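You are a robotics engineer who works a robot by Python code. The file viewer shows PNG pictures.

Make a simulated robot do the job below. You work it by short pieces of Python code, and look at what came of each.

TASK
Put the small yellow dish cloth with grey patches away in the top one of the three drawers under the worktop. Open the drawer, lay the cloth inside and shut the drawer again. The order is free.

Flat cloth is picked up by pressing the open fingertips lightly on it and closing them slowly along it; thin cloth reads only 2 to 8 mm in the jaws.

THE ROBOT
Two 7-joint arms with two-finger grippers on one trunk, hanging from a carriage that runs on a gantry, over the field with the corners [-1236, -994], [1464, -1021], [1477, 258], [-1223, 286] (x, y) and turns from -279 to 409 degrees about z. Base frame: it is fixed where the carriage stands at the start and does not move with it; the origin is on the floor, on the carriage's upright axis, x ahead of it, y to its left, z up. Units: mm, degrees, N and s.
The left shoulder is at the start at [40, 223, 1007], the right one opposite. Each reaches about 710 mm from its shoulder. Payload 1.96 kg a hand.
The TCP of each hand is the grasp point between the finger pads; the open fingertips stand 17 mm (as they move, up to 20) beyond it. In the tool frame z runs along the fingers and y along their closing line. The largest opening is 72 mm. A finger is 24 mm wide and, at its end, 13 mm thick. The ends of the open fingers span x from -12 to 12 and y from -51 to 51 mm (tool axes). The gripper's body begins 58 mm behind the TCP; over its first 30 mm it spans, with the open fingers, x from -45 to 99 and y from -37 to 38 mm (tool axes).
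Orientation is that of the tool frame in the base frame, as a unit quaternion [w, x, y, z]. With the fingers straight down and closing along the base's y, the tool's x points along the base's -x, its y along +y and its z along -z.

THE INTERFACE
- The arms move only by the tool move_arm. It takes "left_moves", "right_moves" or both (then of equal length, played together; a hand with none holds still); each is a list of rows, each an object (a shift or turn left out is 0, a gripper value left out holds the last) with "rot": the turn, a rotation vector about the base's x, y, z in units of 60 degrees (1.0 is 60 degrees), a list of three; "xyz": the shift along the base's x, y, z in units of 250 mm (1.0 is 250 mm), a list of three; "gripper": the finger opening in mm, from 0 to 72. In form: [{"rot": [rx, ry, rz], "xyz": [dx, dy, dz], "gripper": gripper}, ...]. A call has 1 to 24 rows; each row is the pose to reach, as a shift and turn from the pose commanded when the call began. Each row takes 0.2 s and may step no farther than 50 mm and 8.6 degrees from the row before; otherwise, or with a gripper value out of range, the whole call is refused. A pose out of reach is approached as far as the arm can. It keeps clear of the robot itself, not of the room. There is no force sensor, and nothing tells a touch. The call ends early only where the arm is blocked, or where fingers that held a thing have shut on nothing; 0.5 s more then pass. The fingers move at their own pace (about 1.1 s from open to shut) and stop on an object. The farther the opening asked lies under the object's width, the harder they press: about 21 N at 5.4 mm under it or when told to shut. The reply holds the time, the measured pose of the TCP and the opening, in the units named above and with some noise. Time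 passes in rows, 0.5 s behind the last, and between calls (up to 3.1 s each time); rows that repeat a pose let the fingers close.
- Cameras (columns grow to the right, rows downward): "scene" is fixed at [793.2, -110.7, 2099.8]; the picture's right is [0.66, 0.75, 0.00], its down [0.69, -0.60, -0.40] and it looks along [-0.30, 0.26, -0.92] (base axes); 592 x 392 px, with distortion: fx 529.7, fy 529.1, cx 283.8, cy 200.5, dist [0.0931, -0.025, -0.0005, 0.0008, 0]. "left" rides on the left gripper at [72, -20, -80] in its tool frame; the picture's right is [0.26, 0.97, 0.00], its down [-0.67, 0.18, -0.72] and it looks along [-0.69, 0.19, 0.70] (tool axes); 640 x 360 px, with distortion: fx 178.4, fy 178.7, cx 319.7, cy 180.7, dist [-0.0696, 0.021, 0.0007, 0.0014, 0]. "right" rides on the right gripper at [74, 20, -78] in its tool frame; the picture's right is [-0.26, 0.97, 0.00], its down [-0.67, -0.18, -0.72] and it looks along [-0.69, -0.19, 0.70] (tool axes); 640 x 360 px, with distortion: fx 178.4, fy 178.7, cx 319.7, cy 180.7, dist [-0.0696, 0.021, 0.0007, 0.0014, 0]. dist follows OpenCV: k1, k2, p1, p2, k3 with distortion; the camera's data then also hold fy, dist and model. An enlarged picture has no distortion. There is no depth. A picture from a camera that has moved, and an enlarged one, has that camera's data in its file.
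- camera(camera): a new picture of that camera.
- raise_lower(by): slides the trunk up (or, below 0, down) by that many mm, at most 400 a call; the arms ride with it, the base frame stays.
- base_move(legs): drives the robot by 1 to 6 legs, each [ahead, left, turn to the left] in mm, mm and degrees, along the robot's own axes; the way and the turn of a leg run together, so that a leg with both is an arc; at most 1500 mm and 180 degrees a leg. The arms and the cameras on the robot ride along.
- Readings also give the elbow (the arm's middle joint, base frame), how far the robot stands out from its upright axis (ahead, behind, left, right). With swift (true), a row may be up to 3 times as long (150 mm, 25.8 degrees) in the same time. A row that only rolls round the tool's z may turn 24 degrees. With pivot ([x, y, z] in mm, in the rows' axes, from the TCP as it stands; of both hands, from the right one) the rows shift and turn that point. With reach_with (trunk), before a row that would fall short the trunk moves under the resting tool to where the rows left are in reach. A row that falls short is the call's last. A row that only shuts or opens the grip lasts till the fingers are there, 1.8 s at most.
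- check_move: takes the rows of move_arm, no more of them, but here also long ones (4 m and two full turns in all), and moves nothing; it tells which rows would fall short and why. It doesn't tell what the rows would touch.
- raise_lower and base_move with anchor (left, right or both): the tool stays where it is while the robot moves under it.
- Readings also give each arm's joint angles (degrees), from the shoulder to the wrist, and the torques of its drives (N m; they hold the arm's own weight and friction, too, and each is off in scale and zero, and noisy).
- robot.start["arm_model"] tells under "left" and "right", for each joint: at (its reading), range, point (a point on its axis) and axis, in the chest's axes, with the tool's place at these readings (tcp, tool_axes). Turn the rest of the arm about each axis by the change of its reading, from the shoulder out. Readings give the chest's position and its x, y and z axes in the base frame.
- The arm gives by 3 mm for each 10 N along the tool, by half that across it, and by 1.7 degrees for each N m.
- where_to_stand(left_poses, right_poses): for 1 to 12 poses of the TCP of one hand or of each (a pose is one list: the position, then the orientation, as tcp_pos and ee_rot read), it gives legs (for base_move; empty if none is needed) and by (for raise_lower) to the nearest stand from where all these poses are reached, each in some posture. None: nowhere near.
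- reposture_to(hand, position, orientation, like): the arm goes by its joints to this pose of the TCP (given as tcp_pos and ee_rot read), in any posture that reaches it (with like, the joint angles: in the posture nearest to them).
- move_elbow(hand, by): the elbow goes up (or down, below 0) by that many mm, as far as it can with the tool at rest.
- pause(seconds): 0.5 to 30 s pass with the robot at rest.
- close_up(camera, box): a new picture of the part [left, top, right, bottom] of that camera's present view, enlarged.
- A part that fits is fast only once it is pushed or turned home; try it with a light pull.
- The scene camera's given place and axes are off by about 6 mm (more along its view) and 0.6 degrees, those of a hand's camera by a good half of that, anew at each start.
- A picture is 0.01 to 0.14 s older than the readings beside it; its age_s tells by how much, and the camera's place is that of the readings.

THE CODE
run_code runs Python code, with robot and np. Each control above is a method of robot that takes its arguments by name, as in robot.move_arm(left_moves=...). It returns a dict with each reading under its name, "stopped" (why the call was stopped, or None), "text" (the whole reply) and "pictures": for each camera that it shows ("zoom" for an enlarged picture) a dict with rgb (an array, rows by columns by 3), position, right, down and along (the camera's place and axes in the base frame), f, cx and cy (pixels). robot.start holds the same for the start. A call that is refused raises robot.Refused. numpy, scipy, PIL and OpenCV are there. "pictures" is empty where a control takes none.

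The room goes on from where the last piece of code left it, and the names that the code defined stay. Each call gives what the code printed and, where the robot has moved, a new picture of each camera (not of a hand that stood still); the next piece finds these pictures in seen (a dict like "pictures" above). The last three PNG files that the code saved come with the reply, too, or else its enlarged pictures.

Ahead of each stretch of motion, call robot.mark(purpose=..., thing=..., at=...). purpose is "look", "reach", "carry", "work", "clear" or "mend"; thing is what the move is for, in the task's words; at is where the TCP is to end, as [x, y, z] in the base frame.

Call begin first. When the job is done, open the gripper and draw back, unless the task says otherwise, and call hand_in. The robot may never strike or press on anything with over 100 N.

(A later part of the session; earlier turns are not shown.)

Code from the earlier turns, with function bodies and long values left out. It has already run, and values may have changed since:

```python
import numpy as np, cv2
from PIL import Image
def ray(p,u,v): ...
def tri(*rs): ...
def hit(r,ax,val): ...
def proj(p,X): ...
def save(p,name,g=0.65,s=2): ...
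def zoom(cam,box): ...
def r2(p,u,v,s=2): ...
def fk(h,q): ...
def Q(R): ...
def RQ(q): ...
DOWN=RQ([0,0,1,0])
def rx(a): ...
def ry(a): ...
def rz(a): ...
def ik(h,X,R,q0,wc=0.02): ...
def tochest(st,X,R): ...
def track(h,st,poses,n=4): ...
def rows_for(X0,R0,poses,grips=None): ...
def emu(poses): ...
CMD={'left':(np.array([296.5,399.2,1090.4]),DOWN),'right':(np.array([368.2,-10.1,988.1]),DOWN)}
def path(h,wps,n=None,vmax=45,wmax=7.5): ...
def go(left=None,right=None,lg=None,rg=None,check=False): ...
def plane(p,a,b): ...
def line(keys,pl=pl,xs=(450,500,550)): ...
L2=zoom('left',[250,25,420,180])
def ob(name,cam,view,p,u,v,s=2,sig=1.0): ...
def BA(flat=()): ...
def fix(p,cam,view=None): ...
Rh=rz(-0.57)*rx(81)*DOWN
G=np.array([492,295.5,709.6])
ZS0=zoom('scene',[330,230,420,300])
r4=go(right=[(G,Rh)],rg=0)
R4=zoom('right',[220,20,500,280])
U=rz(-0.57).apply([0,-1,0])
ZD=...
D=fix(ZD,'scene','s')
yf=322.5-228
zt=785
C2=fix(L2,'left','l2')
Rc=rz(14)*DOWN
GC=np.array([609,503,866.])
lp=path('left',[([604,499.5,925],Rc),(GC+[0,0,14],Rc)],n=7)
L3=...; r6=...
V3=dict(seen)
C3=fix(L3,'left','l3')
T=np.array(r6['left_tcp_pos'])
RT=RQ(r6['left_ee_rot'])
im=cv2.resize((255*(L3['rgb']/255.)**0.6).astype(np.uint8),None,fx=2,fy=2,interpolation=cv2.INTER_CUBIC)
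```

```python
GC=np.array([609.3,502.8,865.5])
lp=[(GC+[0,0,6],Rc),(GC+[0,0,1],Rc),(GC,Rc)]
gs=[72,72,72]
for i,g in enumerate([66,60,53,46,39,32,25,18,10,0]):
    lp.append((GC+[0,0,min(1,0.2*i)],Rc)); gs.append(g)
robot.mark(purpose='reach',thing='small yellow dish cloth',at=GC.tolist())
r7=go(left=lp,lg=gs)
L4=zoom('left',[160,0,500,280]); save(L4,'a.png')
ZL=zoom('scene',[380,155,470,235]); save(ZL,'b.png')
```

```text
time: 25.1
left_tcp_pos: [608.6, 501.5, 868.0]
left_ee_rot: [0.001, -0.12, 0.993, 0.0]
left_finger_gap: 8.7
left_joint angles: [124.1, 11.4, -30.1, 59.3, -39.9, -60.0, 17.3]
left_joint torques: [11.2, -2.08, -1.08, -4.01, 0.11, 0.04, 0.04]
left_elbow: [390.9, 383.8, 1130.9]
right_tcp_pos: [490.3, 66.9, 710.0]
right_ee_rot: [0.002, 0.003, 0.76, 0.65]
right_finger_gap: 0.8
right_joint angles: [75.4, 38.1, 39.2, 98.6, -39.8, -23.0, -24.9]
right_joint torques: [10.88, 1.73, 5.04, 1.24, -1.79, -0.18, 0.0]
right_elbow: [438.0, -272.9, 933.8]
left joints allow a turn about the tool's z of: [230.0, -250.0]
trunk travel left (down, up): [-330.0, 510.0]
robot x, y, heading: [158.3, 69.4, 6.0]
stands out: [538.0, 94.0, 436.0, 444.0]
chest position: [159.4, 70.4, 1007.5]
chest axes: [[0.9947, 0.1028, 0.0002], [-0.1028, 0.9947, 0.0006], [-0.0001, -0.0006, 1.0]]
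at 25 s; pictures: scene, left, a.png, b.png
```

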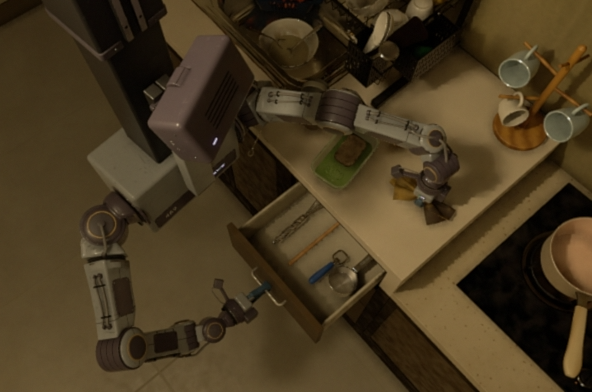

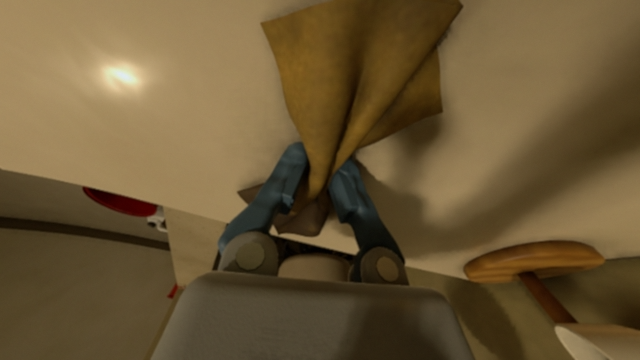

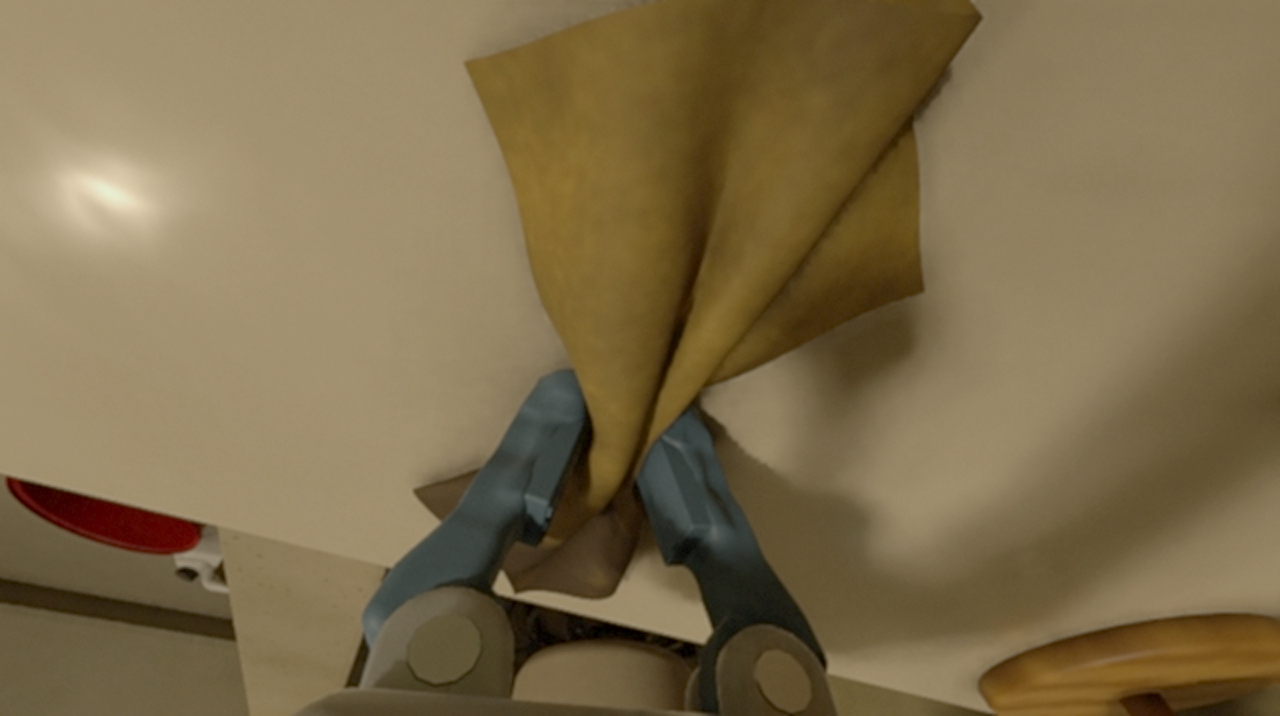

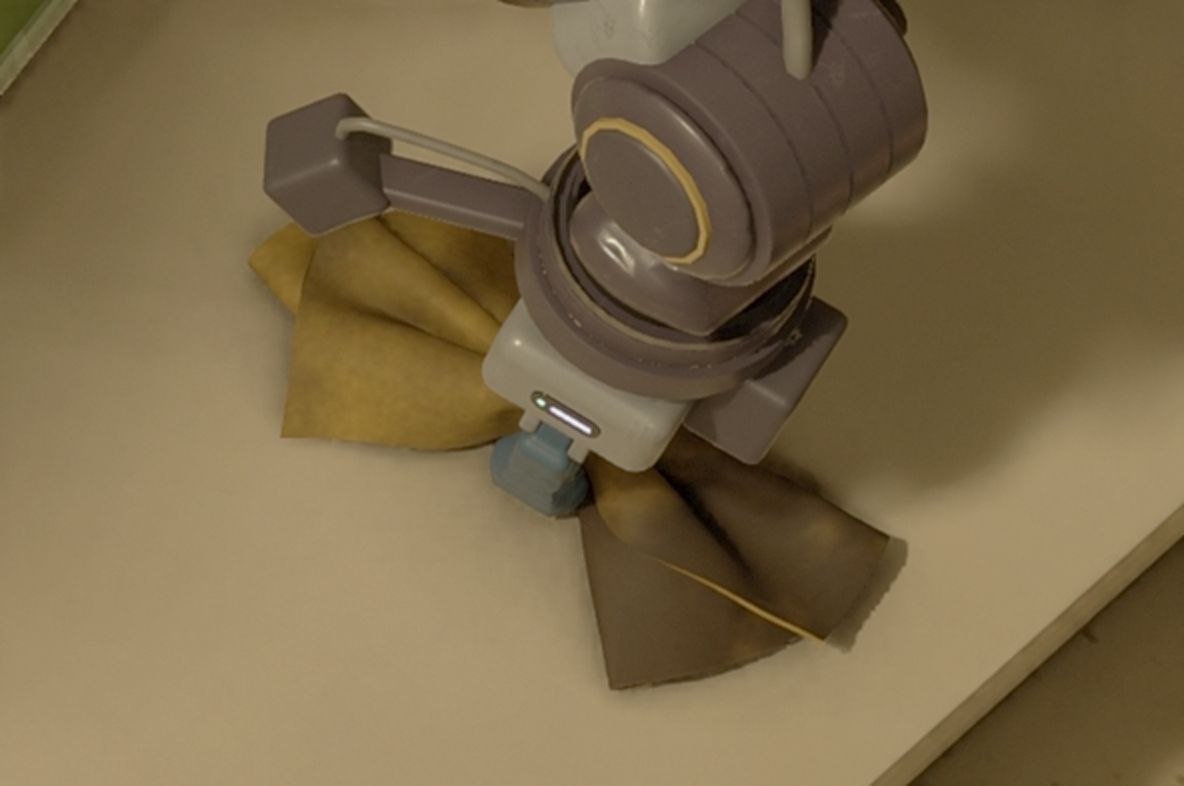

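```python
Rp_=rx(-12)*DOWN
W1=[([610,497,930],Rc),([606,440,972],rz(11)*DOWN),([590,310,965],rx(-6)*ry(3)*rz(5)*DOWN),([555,215,900],rx(-12)*ry(8)*DOWN),([535,190,840],rx(-12)*ry(8)*DOWN)]
for fx,fy in ((490,158),(470,158),(510,158)):
    W2=[([fx+20,172,760],rx(-12)*ry(6)*DOWN),([fx,fy,675],Rp_)]
    go(left=W1+W2,check=True)
lp=path('left',W1,n=18); go(left=lp,check=True)
```

```text
every row is in reach
every row is in reach
every row is in reach
every row is in reach
at 25 s; pictures: scene
```

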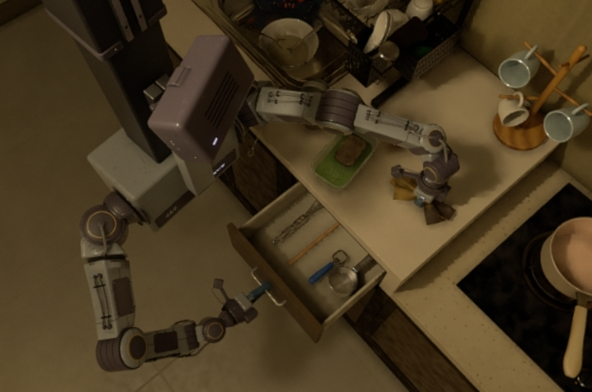

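```python
robot.mark(purpose='carry',thing='small yellow dish cloth',at=[490,160,672])
r8=go(left=lp)
V4=dict(seen)
L5=zoom('left',[140,0,540,240]); save(L5,'a.png')
ZD2=zoom('scene',[220,160,420,350]); save(ZD2,'b.png',g=0.5)
```

```text
time: 29.2
left_tcp_pos: [535.3, 188.6, 839.5]
left_ee_rot: [-0.069, 0.006, 0.992, -0.104]
left_finger_gap: 4.4
left_joint angles: [141.1, -13.1, 4.0, 97.7, -29.4, -45.5, 24.9]
left_joint torques: [11.97, 3.38, 0.05, -4.66, -0.4, 0.03, -0.01]
left_elbow: [363.1, 255.0, 1184.4]
right_tcp_pos: [490.3, 66.9, 710.0]
right_ee_rot: [0.002, 0.003, 0.761, 0.649]
right_finger_gap: 0.8
right_joint angles: [75.5, 38.1, 39.2, 98.5, -39.8, -23.1, -24.8]
right_joint torques: [10.28, 1.64, 4.79, 1.58, -1.76, -0.35, -0.04]
right_elbow: [438.0, -272.9, 933.8]
left joints allow a turn about the tool's z of: [60.0, -200.0]
trunk travel left (down, up): [-330.0, 510.0]
robot x, y, heading: [158.3, 69.4, 6.0]
stands out: [465.0, 94.0, 284.0, 444.0]
chest position: [159.2, 70.2, 1007.3]
chest axes: [[0.9947, 0.1028, 0.0], [-0.1028, 0.9947, 0.0004], [0.0, -0.0004, 1.0]]
at 30 s; pictures: scene, left, a.png, b.png
```

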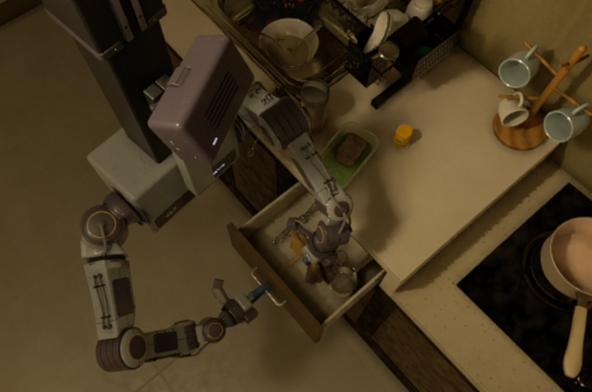

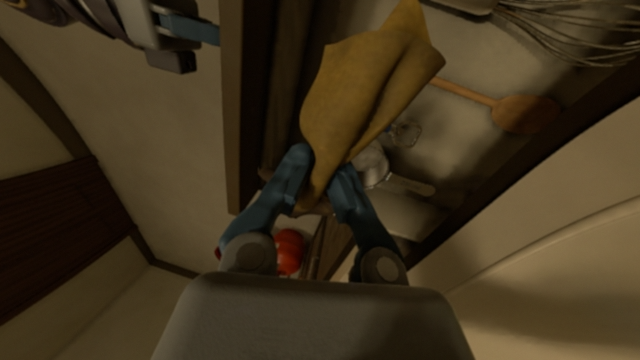

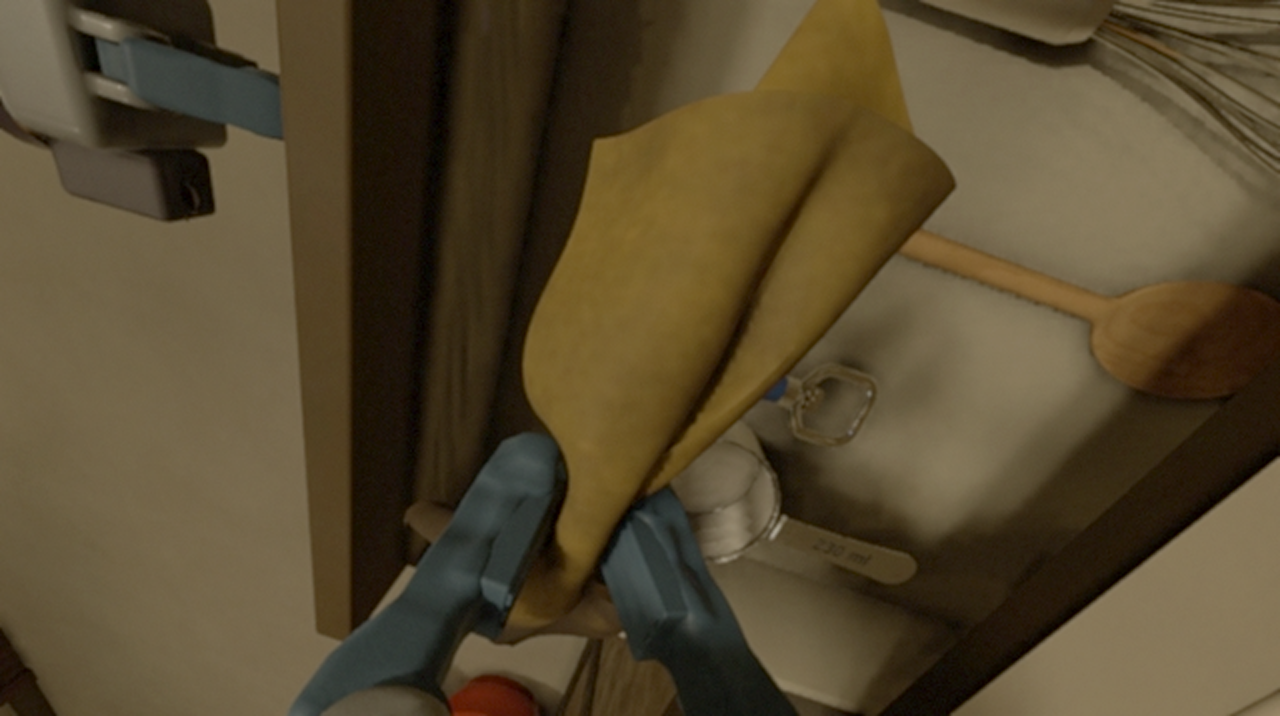

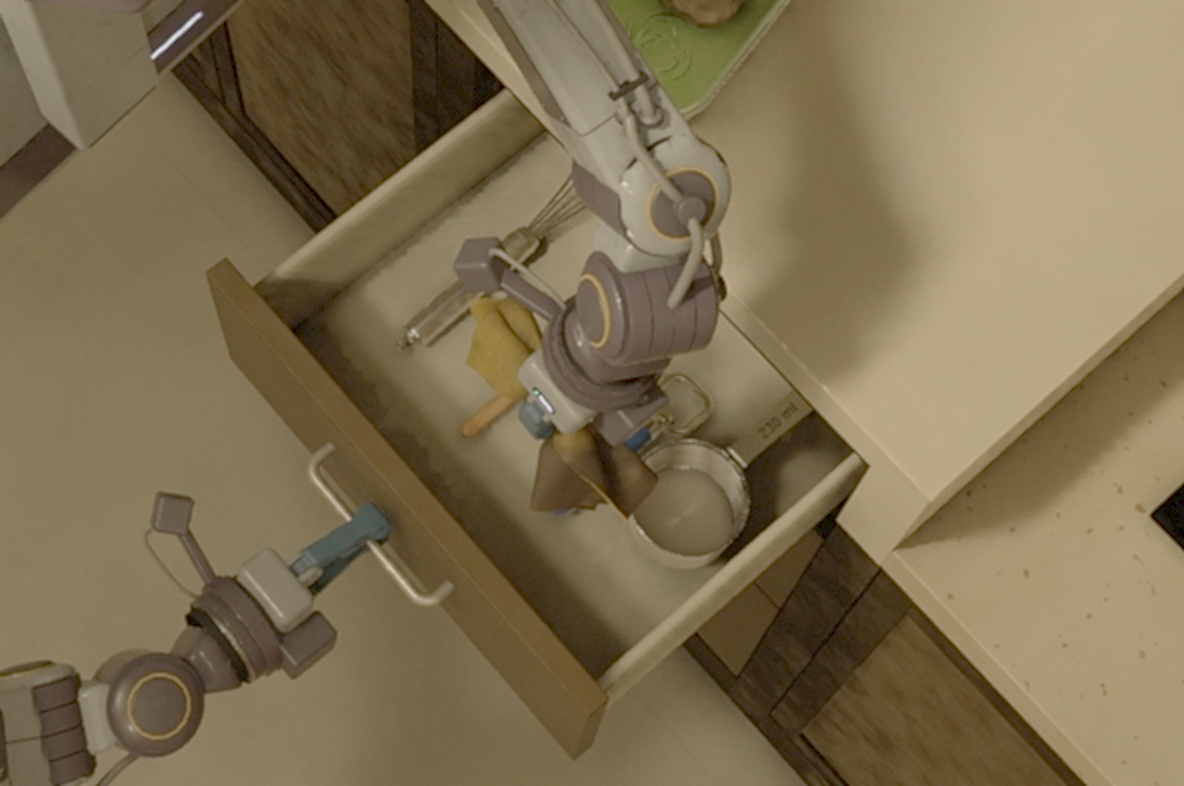

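```python
C5=fix(L5,'left'); D2=fix(ZD2,'scene','s')
print('opener knot',tri(r2(C5,808,396),r2(D,663,417)))
print('opener ring tip',tri(r2(C5,872,381),r2(D,681,374)))
print('230',tri(r2(C5,829,549),r2(D2,769,427)))
print('spoon neck ray',[hit(r2(C5,1100,308),2,z) for z in (650,670)])
print('whisk neck',tri(r2(C5,1105,15),r2(D,537,232)))
print('front top outer corner',tri(r2(C5,317,631),r2(D,590,718)),'inner',tri(r2(C5,351,637),r2(D,609,699)))
for z in (730,745): print('inner wall top',z,[hit(r2(C5,*uv),2,z) for uv in ((458,20),(566,20),(418,480),(485,440))])
print('cloth corner a',tri(r2(C5,594,140),r2(D2,467,362)),'b',tri(r2(C5,954,183),r2(D2,535,310)),'c',tri(r2(C5,405,517),r2(D2,531,508)))
```

```text
opener knot (array([544. , 291.5, 627.9]), [0.4, 0.4])
opener ring tip (array([527.9, 324.4, 617. ]), [0.7, 0.7])
230 (array([603.9, 326. , 680.4]), [0.4, 0.4])
spoon neck ray [array([464.9, 379.8, 650. ]), array([465.5, 365.9, 670. ])]
whisk neck (array([387.7, 312. , 645.5]), [1.0, 1.0])
front top outer corner (array([675.4,  90.6, 778.4]), [0.8, 0.8]) inner (array([674.4, 106.5, 776.9]), [1.1, 1.1])
inner wall top 730 [array([452.6, 113. , 730. ]), array([445.3, 143.5, 730. ]), array([609.6, 112.7, 730. ]), array([578.6, 140.7, 730. ])]
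inner wall top 745 [array([454.1, 118.9, 745. ]), array([447.3, 146.9, 745. ]), array([599. , 118.6, 745. ]), array([570.4, 144.3, 745. ])]
cloth corner a (array([471. , 172.5, 817.4]), [1.0, 1.0]) b (array([458.6, 243.4, 769.9]), [5.2, 5.2]) c (array([564.6, 142.5, 813.2]), [0.2, 0.2])
at 30 s; pictures: none, as the robot has not moved
```

```python
Rf=rx(-15)*rz(6)*DOWN
PF=np.array([502,160,652.])
lp=path('left',[([500,170,760],rx(-15)*ry(7)*rz(4)*DOWN),([494,162,705],rx(-15)*ry(4)*rz(6)*DOWN),(PF,Rf)],n=11)
if 'every row' in go(left=lp,check=True):
    robot.mark(purpose='carry',thing='small yellow dish cloth',at=PF.tolist())
    r9=go(left=lp)
    L6=zoom('left',[140,0,540,260]); save(L6,'a.png',g=0.5)
    ZD3=zoom('scene',[220,160,420,350]); save(ZD3,'b.png',g=0.5)
```

```text
every row is in reach
time: 36.7
left_tcp_pos: [501.9, 158.8, 650.6]
left_ee_rot: [-0.006, -0.051, 0.99, -0.131]
left_finger_gap: 4.4
left_joint angles: [111.2, -10.1, 15.1, 99.4, -4.4, -9.5, 15.5]
left_joint torques: [12.13, 1.97, 2.05, -2.8, -0.46, 0.09, 0.03]
left_elbow: [427.8, 265.7, 1074.6]
right_tcp_pos: [490.3, 66.7, 710.0]
right_ee_rot: [0.003, 0.004, 0.76, 0.65]
right_finger_gap: 0.8
right_joint angles: [75.5, 38.2, 39.2, 98.7, -39.8, -23.0, -24.8]
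right_joint torques: [10.17, 1.44, 4.65, 1.25, -1.59, -0.37, -0.01]
right_elbow: [438.0, -272.9, 933.8]
left joints allow a turn about the tool's z of: [190.0, -190.0]
trunk travel left (down, up): [-330.0, 510.0]
robot x, y, heading: [158.3, 69.4, 6.0]
stands out: [397.0, 94.0, 282.0, 444.0]
chest position: [159.2, 70.2, 1007.0]
chest axes: [[0.9947, 0.1028, 0.0], [-0.1028, 0.9947, 0.0004], [0.0, -0.0004, 1.0]]
at 38 s; pictures: scene, left, a.png, b.png
```

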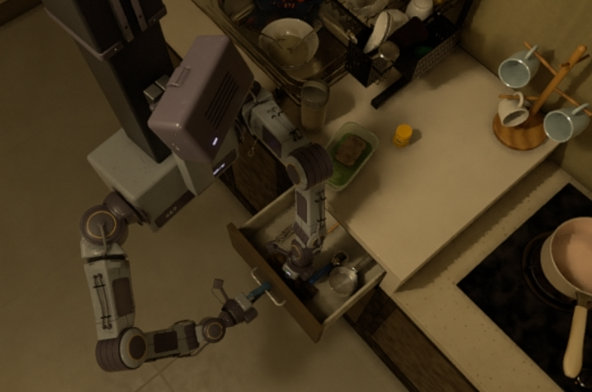

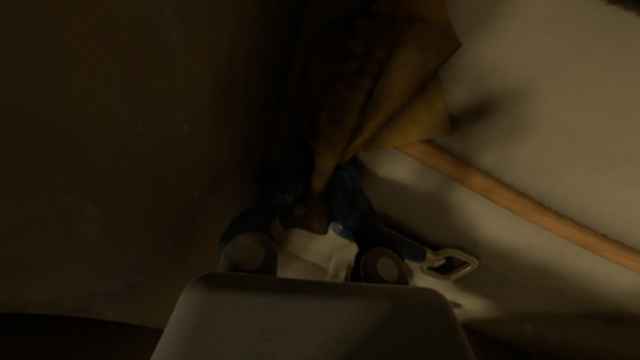

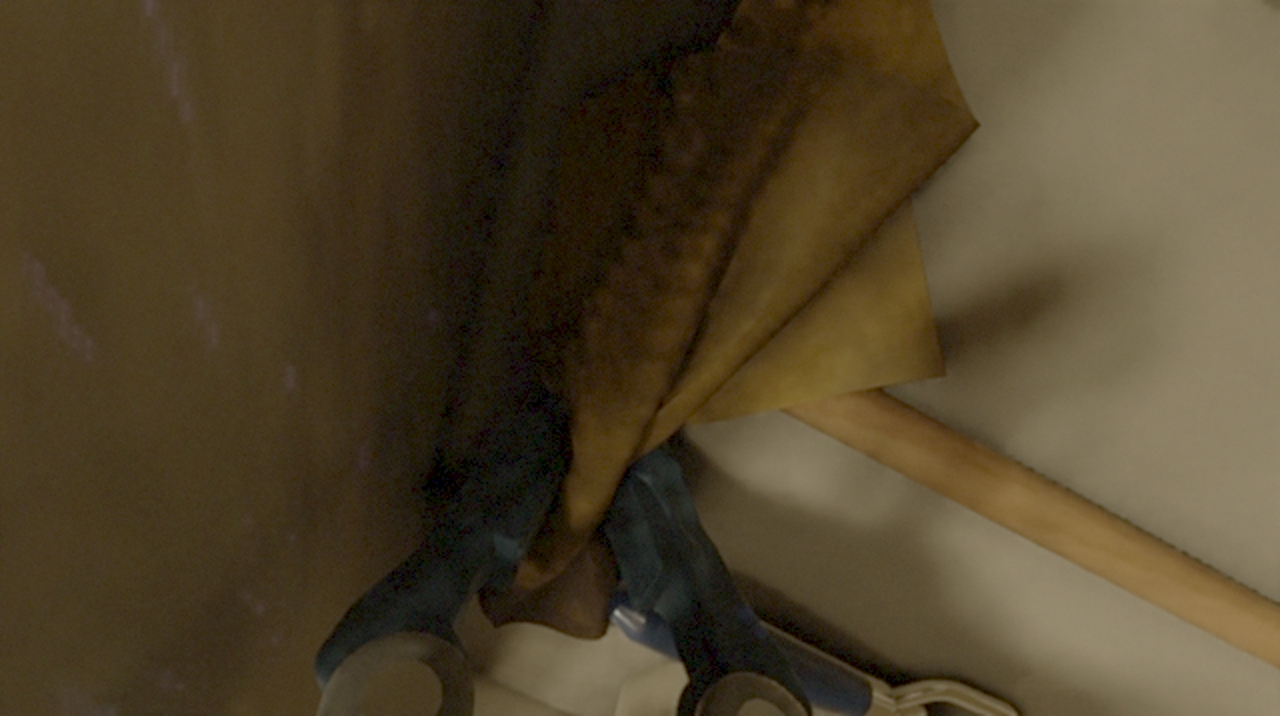

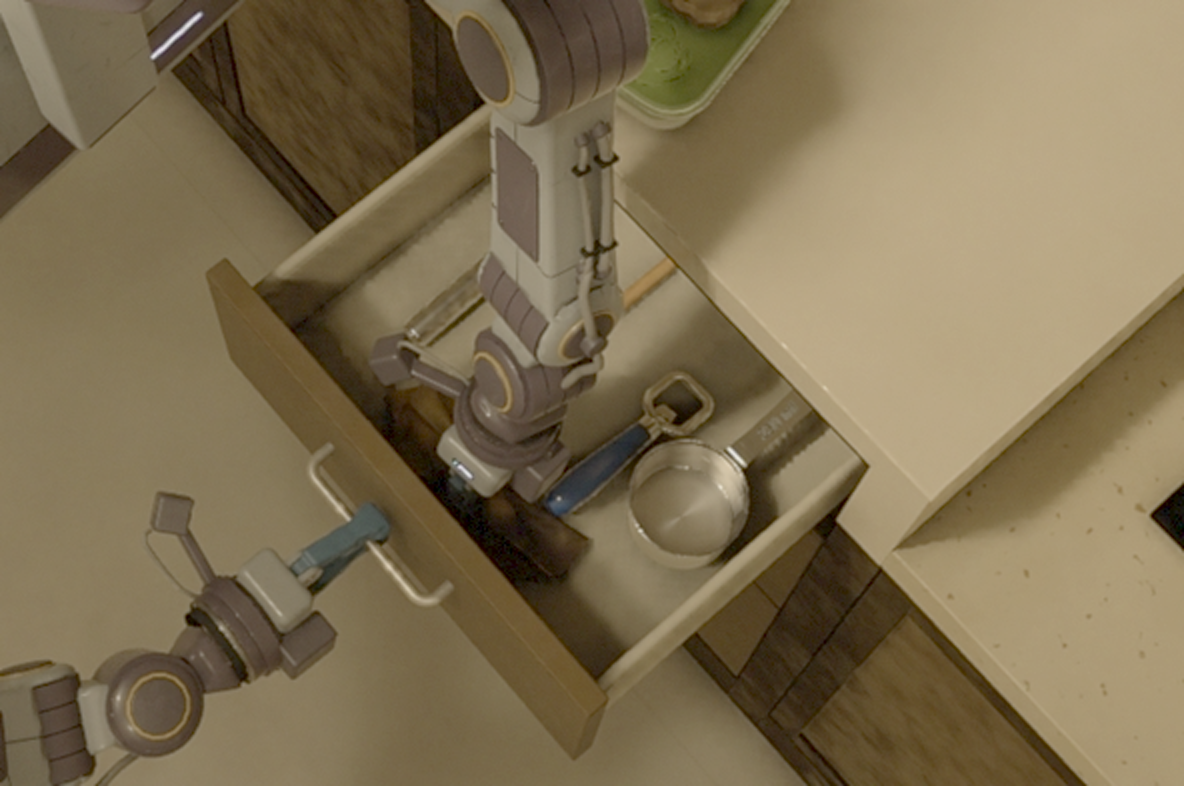

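```python
UP=np.array([560,210,880.]); RU=rx(-12)*ry(8)*DOWN
X0=CMD['left']
pre=[(PF+[0,1,1],Rf),(PF+[0,2,3],Rf),(PF+[0,3,5],Rf),(PF+[0,4,8],Rf)]
CMD['left']=pre[-1]
lp=pre+path('left',[([504,178,720],Rf),([530,195,810],rx(-13)*ry(7)*rz(2)*DOWN),(UP,RU)],n=9)
CMD['left']=X0
if 'every row' in go(left=lp,lg=44,check=True):
    robot.mark(purpose='clear',thing='small yellow dish cloth',at=UP.tolist())
    r10=go(left=lp,lg=44)
    L7=zoom('left',[180,0,500,200]); save(L7,'a.png',g=0.5)
    ZD4=zoom('scene',[220,160,420,350]); save(ZD4,'b.png',g=0.5)
```

```text
every row is in reach
time: 41.0
left_tcp_pos: [557.0, 207.3, 878.7]
left_ee_rot: [-0.069, 0.009, 0.992, -0.106]
left_finger_gap: 43.4
left_joint angles: [141.5, -0.8, 15.5, 91.6, -7.3, -56.9, 12.3]
left_joint torques: [12.3, 2.27, 1.32, -5.64, -0.39, -0.17, 0.01]
left_elbow: [358.3, 301.0, 1193.7]
right_tcp_pos: [490.3, 66.4, 710.0]
right_ee_rot: [0.003, 0.003, 0.76, 0.65]
right_finger_gap: 0.8
right_joint angles: [75.5, 38.2, 39.2, 98.7, -39.8, -23.0, -24.9]
right_joint torques: [10.53, 1.62, 4.58, 1.36, -1.54, -0.26, 0.02]
right_elbow: [438.0, -272.9, 933.8]
left joints allow a turn about the tool's z of: [210.0, -210.0]
trunk travel left (down, up): [-330.0, 510.0]
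robot x, y, heading: [158.3, 69.4, 6.0]
stands out: [487.0, 94.0, 275.0, 445.0]
chest position: [159.2, 70.1, 1007.0]
chest axes: [[0.9947, 0.1028, 0.0], [-0.1028, 0.9947, 0.0004], [0.0, -0.0004, 1.0]]
at 41 s; pictures: scene, left, a.png, b.png
```

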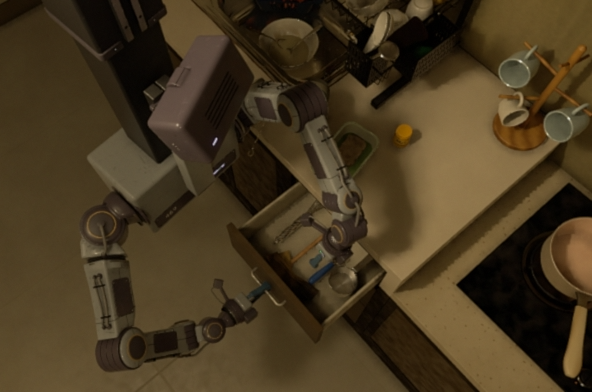

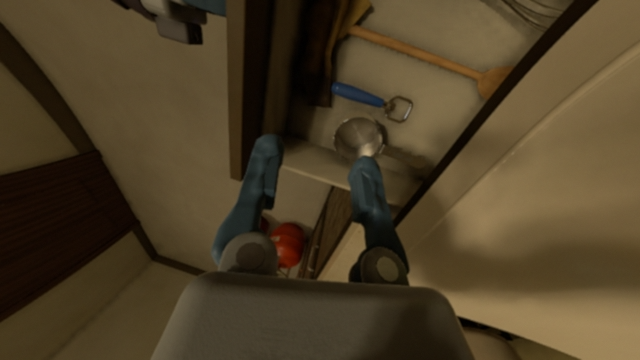

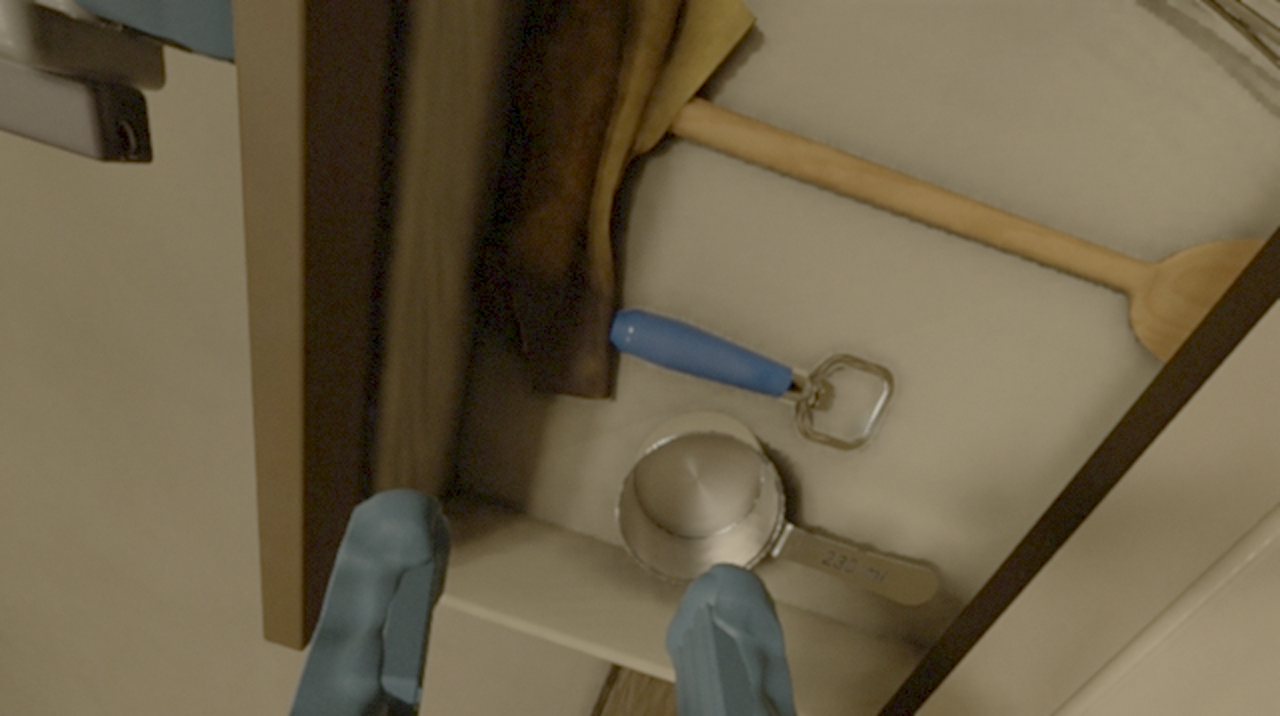

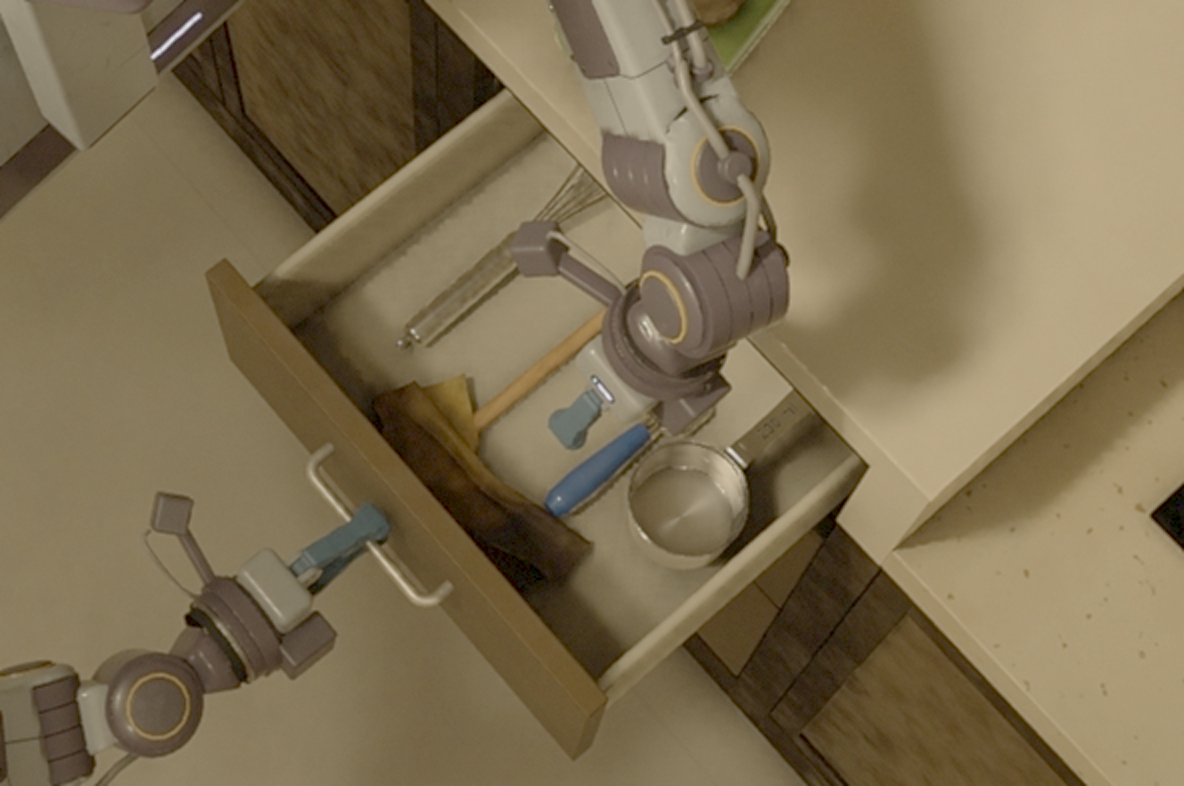

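```python
GS=G-3.5*U
rp=path('right',[(GS,Rh)],n=17)
if 'every row' in go(right=rp,check=True):
    robot.mark(purpose='work',thing='top drawer',at=GS.round().tolist())
    r11=go(right=rp)
    R5=zoom('right',[220,20,500,280]); save(R5,'a.png'); save(R4,'b.png')
    ZS1=zoom('scene',[330,230,420,300])
    Image.fromarray((255*(np.hstack([ZS0['rgb'],ZS1['rgb']])/255.)**0.55).astype(np.uint8)).save('c.png')
```

```text
every row is in reach
time: 42.2
left_tcp_pos: [559.1, 208.4, 879.5]
left_ee_rot: [-0.069, 0.009, 0.992, -0.106]
left_finger_gap: 43.4
left_joint angles: [141.6, -0.8, 15.5, 91.6, -7.3, -57.1, 12.3]
left_joint torques: [12.88, 2.38, 1.56, -5.46, -0.41, -0.1, 0.05]
left_elbow: [362.1, 304.0, 1195.7]
right_tcp_pos: [489.7, 96.5, 710.5]
right_ee_rot: [0.003, 0.004, 0.761, 0.649]
right_finger_gap: 0.0
right_joint angles: [74.2, 33.2, 41.5, 97.1, -39.0, -18.9, -23.7]
right_joint torques: [10.09, -0.75, 5.85, 2.19, -1.61, -0.41, -0.02]
right_elbow: [445.5, -253.4, 926.3]
right joints allow a turn about the tool's z of: [220.0, -170.0]
trunk travel left (down, up): [-330.0, 510.0]
robot x, y, heading: [158.3, 69.4, 6.0]
stands out: [488.0, 94.0, 274.0, 425.0]
chest position: [158.3, 68.9, 1007.5]
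chest axes: [[0.9947, 0.1028, 0.0001], [-0.1028, 0.9947, -0.0004], [-0.0001, 0.0004, 1.0]]
stopped in row 4 (right hand): the held thing left the tool; the commanded pose is now the measured one
at 42 s; pictures: scene, right, a.png, b.png, c.png
```

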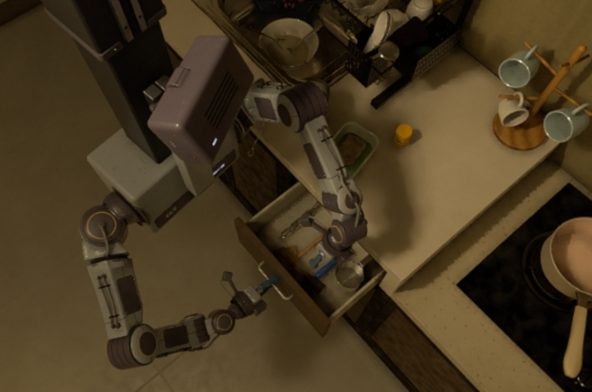

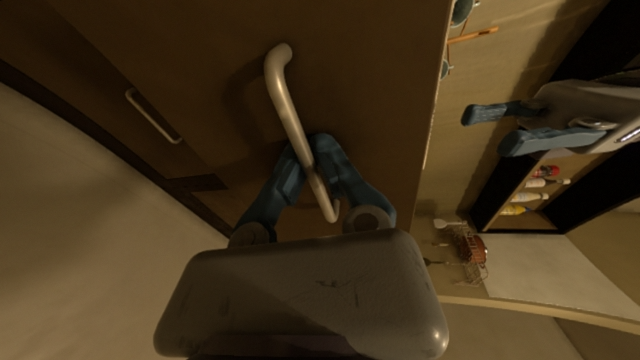

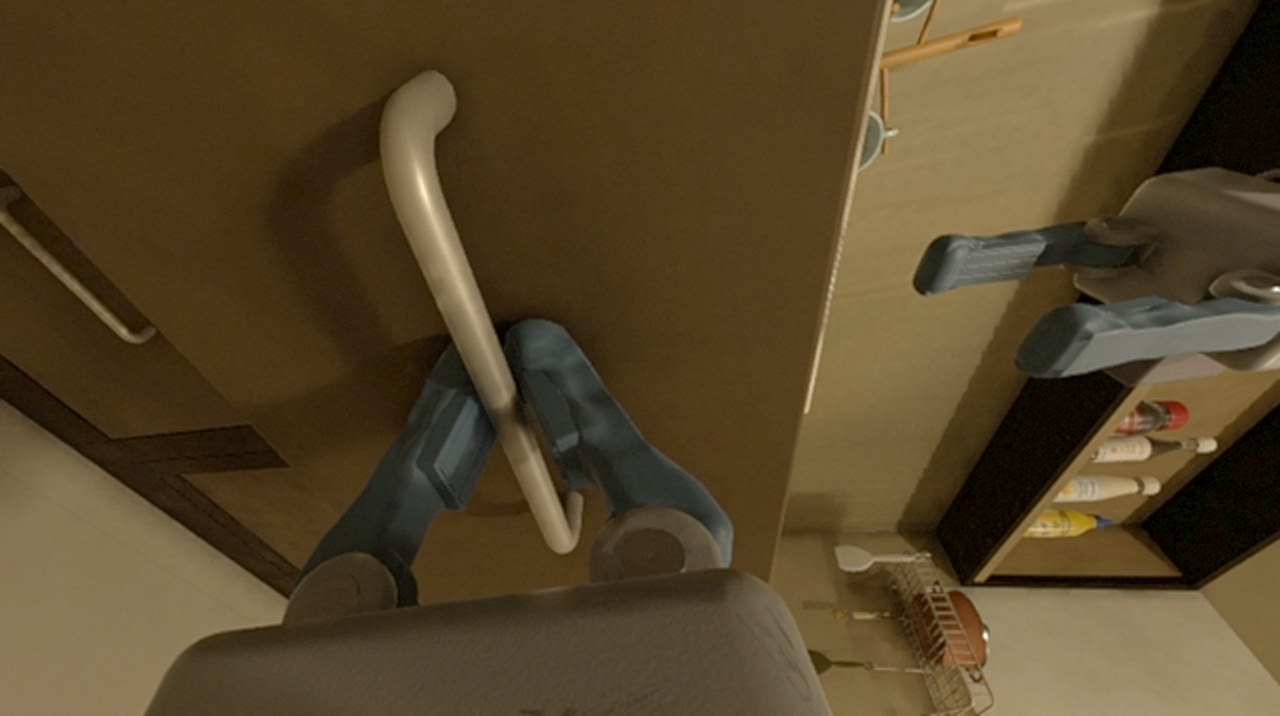

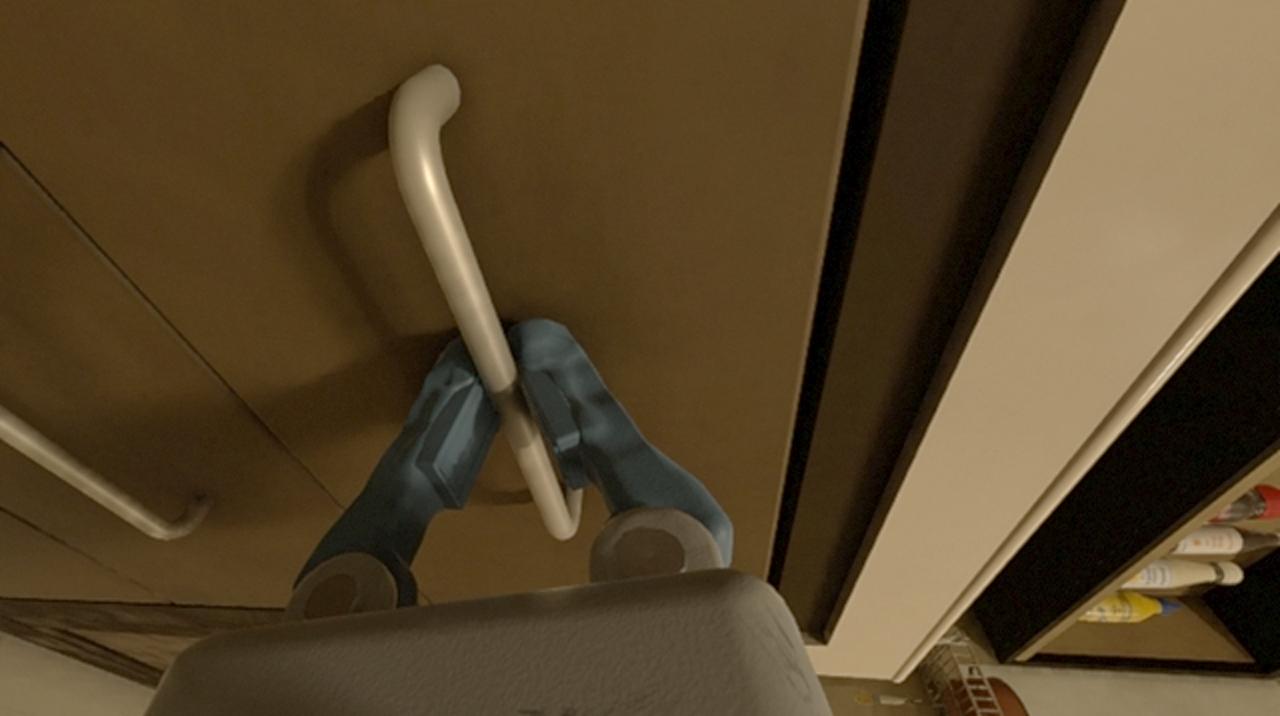

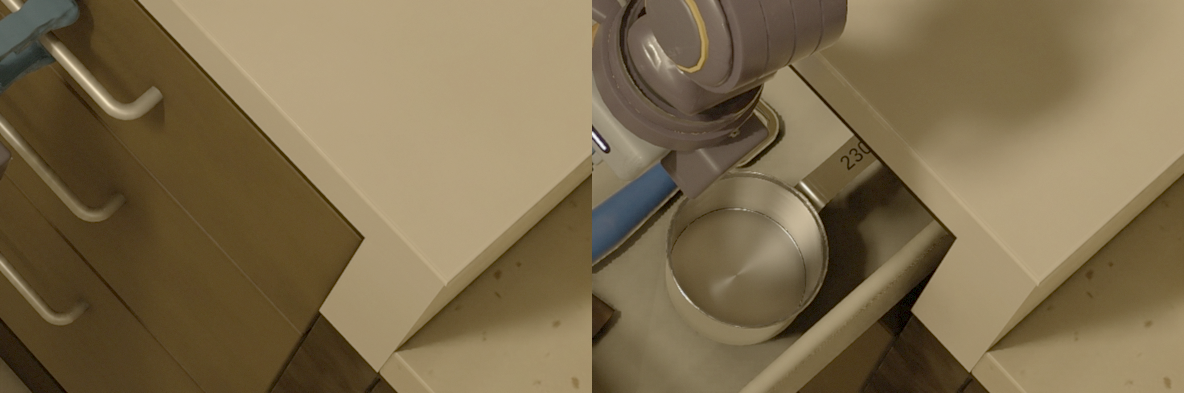

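```python
fa=hit(r2(fix(R4,'right'),563,533),0,555); fb=hit(r2(fix(R5,'right'),563,547),0,553)
slip=(fa[1]-r4['right_tcp_pos'][1])-(fb[1]-r11['right_tcp_pos'][1]); print(fa,fb,'slip',slip)
GS=G-(1.2+float(np.clip(slip,1,4))+2)*U
rp=path('right',[(GS,Rh)],n=15)
if 'every row' in go(right=rp,check=True):
    robot.mark(purpose='work',thing='top drawer',at=GS.round().tolist())
    r12=go(right=rp); print(GS)
    R6=zoom('right',[220,20,500,280]); save(R6,'a.png')
    ZS1=zoom('scene',[330,230,420,300])
    Image.fromarray((255*(np.hstack([ZS0['rgb'],ZS1['rgb']])/255.)**0.55).astype(np.uint8)).save('c.png')
```

```text
[555.  303.4 707.6] [553.   97.4 706.8] slip 5.799999999999983
every row is in reach
time: 45.5
left_tcp_pos: [558.9, 208.1, 879.5]
left_ee_rot: [-0.069, 0.009, 0.992, -0.106]
left_finger_gap: 43.4
left_joint angles: [141.6, -0.8, 15.6, 91.6, -7.3, -57.1, 12.3]
left_joint torques: [12.75, 2.35, 1.53, -5.48, -0.4, -0.07, 0.05]
left_elbow: [362.1, 304.0, 1195.7]
right_tcp_pos: [492.3, 301.8, 709.2]
right_ee_rot: [0.001, 0.004, 0.761, 0.649]
right_finger_gap: 0.0
right_joint angles: [64.8, -3.0, 55.1, 65.3, -29.1, -9.2, -11.8]
right_joint torques: [11.35, -4.51, 6.76, 0.83, -2.01, -0.12, -0.07]
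right_elbow: [445.6, -86.0, 880.8]
right joints allow a turn about the tool's z of: [260.0, -190.0]
trunk travel left (down, up): [-330.0, 510.0]
robot x, y, heading: [158.3, 69.4, 6.0]
stands out: [487.0, 94.0, 274.0, 284.0]
chest position: [158.1, 68.6, 1007.5]
chest axes: [[0.9947, 0.1028, -0.0001], [-0.1028, 0.9947, -0.0006], [0.0001, 0.0006, 1.0]]
[492.07162713 302.69964371 709.6       ]
at 46 s; pictures: scene, right, a.png, c.png
```

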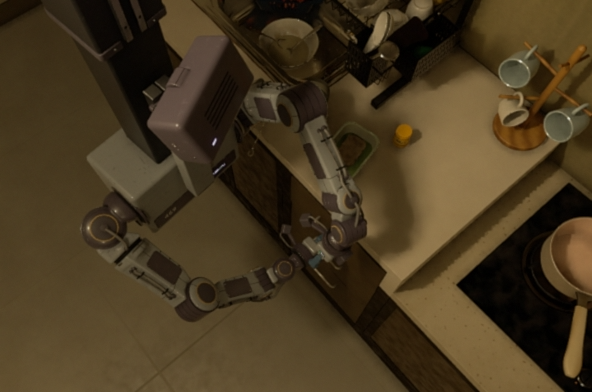

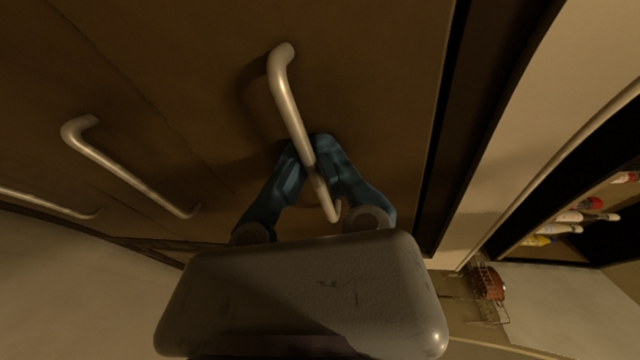

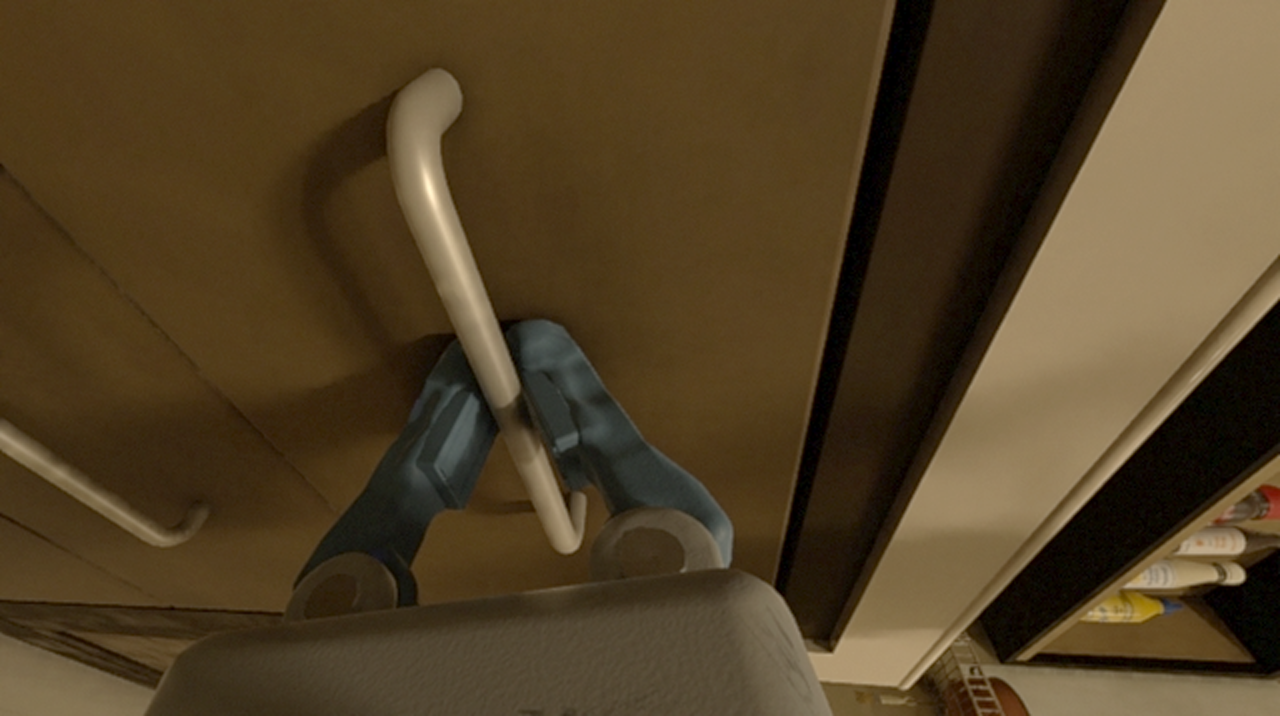

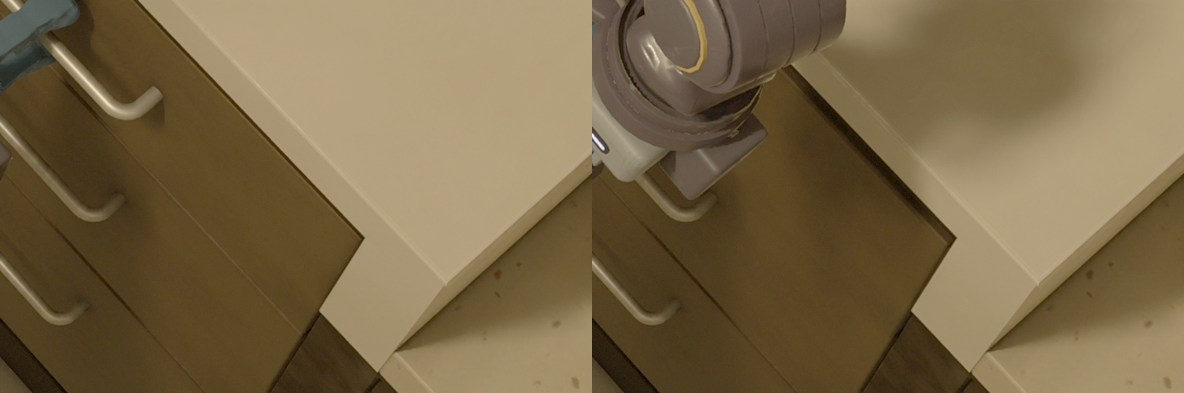

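```python
a=ZS0['rgb'][170:370,230:390]; b=ZS1['rgb'][170:370,230:390]
Image.fromarray(cv2.resize((255*(np.hstack([a,b])/255.)**0.45).astype(np.uint8),None,fx=4,fy=4,interpolation=cv2.INTER_CUBIC)).save('c.png')
for nm,p,uv,uv2 in (('before',R4,(563,541),(166,540)),('now',R6,(567,554),(164,547))):
    print(nm,hit(r2(fix(p,'right'),*uv),0,550),hit(r2(fix(p,'right'),*uv2),0,550))
F=fix(ZS0,'scene','s'); print(proj(F,[[650,321,778],[650,318,778]]))
```

```text
before [550.  297.2 709.4] [550.  300.3 528.5]
now [550.  295.6 710. ] [550.  299.5 529.2]
[[317.58476691 202.30173947]
 [312.92708853 206.45165324]]
at 46 s; pictures: c.png
```

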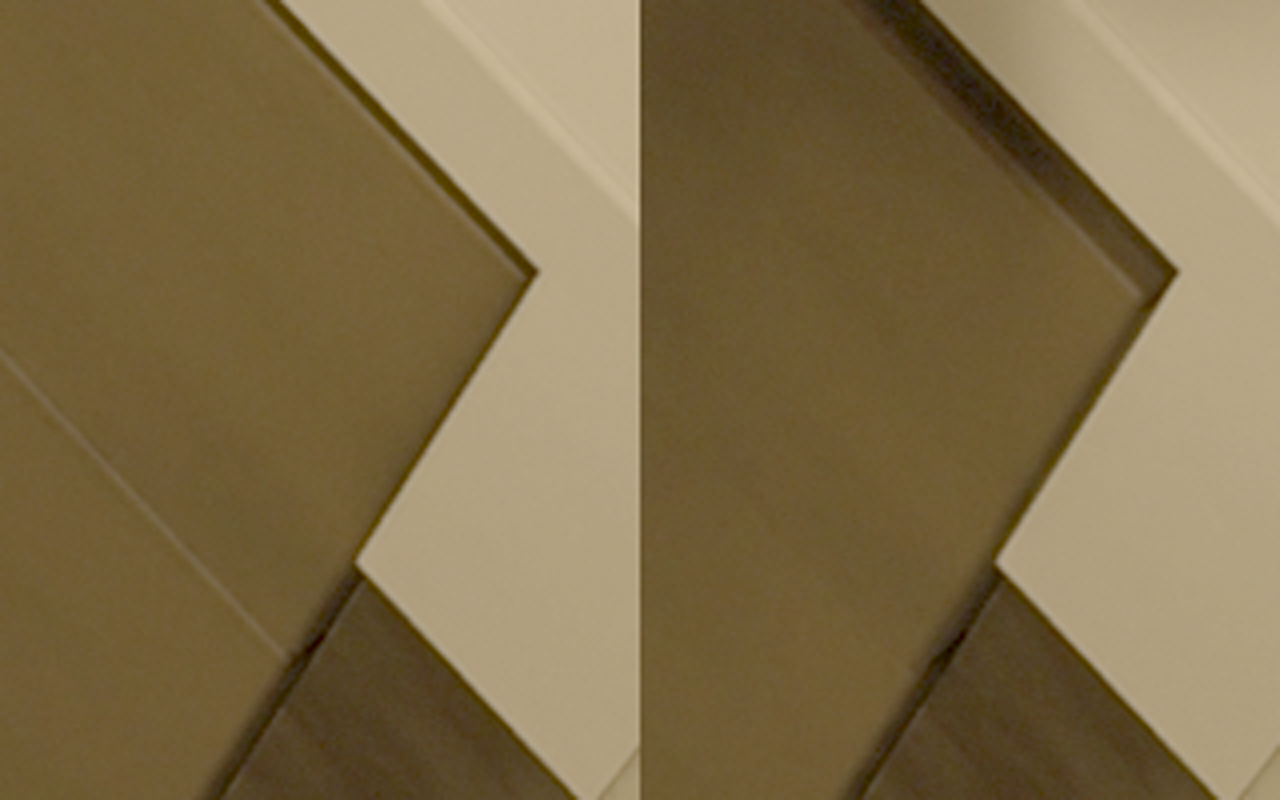

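```python
GS2=GS-5*U
robot.mark(purpose='work',thing='top drawer',at=GS2.round().tolist())
r13=go(right=[(GS-3*U,Rh),(GS2,Rh)])
ZS2=zoom('scene',[330,230,420,300])
b=ZS2['rgb'][170:370,230:390]
Image.fromarray(cv2.resize((255*(np.hstack([a,b])/255.)**0.45).astype(np.uint8),None,fx=4,fy=4,interpolation=cv2.INTER_CUBIC)).save('c.png')
```

```text
time: 46.3
left_tcp_pos: [558.7, 206.6, 878.9]
left_ee_rot: [-0.069, 0.009, 0.992, -0.106]
left_finger_gap: 43.4
left_joint angles: [141.6, -0.8, 15.6, 91.6, -7.3, -57.1, 12.3]
left_joint torques: [12.73, 1.79, 1.53, -5.51, -0.37, -0.11, 0.04]
left_elbow: [362.1, 304.0, 1195.7]
right_tcp_pos: [491.9, 305.4, 708.1]
right_ee_rot: [0.002, 0.004, 0.76, 0.65]
right_finger_gap: 0.0
right_joint angles: [64.4, -3.9, 55.3, 63.9, -28.8, -9.5, -11.5]
right_joint torques: [11.39, -5.19, 6.78, 1.14, -1.83, 0.01, -0.06]
right_elbow: [442.4, -83.7, 882.1]
right joints allow a turn about the tool's z of: [260.0, -190.0]
trunk travel left (down, up): [-330.0, 510.0]
robot x, y, heading: [158.3, 69.3, 6.0]
stands out: [487.0, 94.0, 274.0, 284.0]
chest position: [158.5, 69.5, 1007.3]
chest axes: [[0.9947, 0.1027, -0.0002], [-0.1027, 0.9947, -0.001], [0.0001, 0.0011, 1.0]]
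at 46 s; pictures: scene, right, c.png
```

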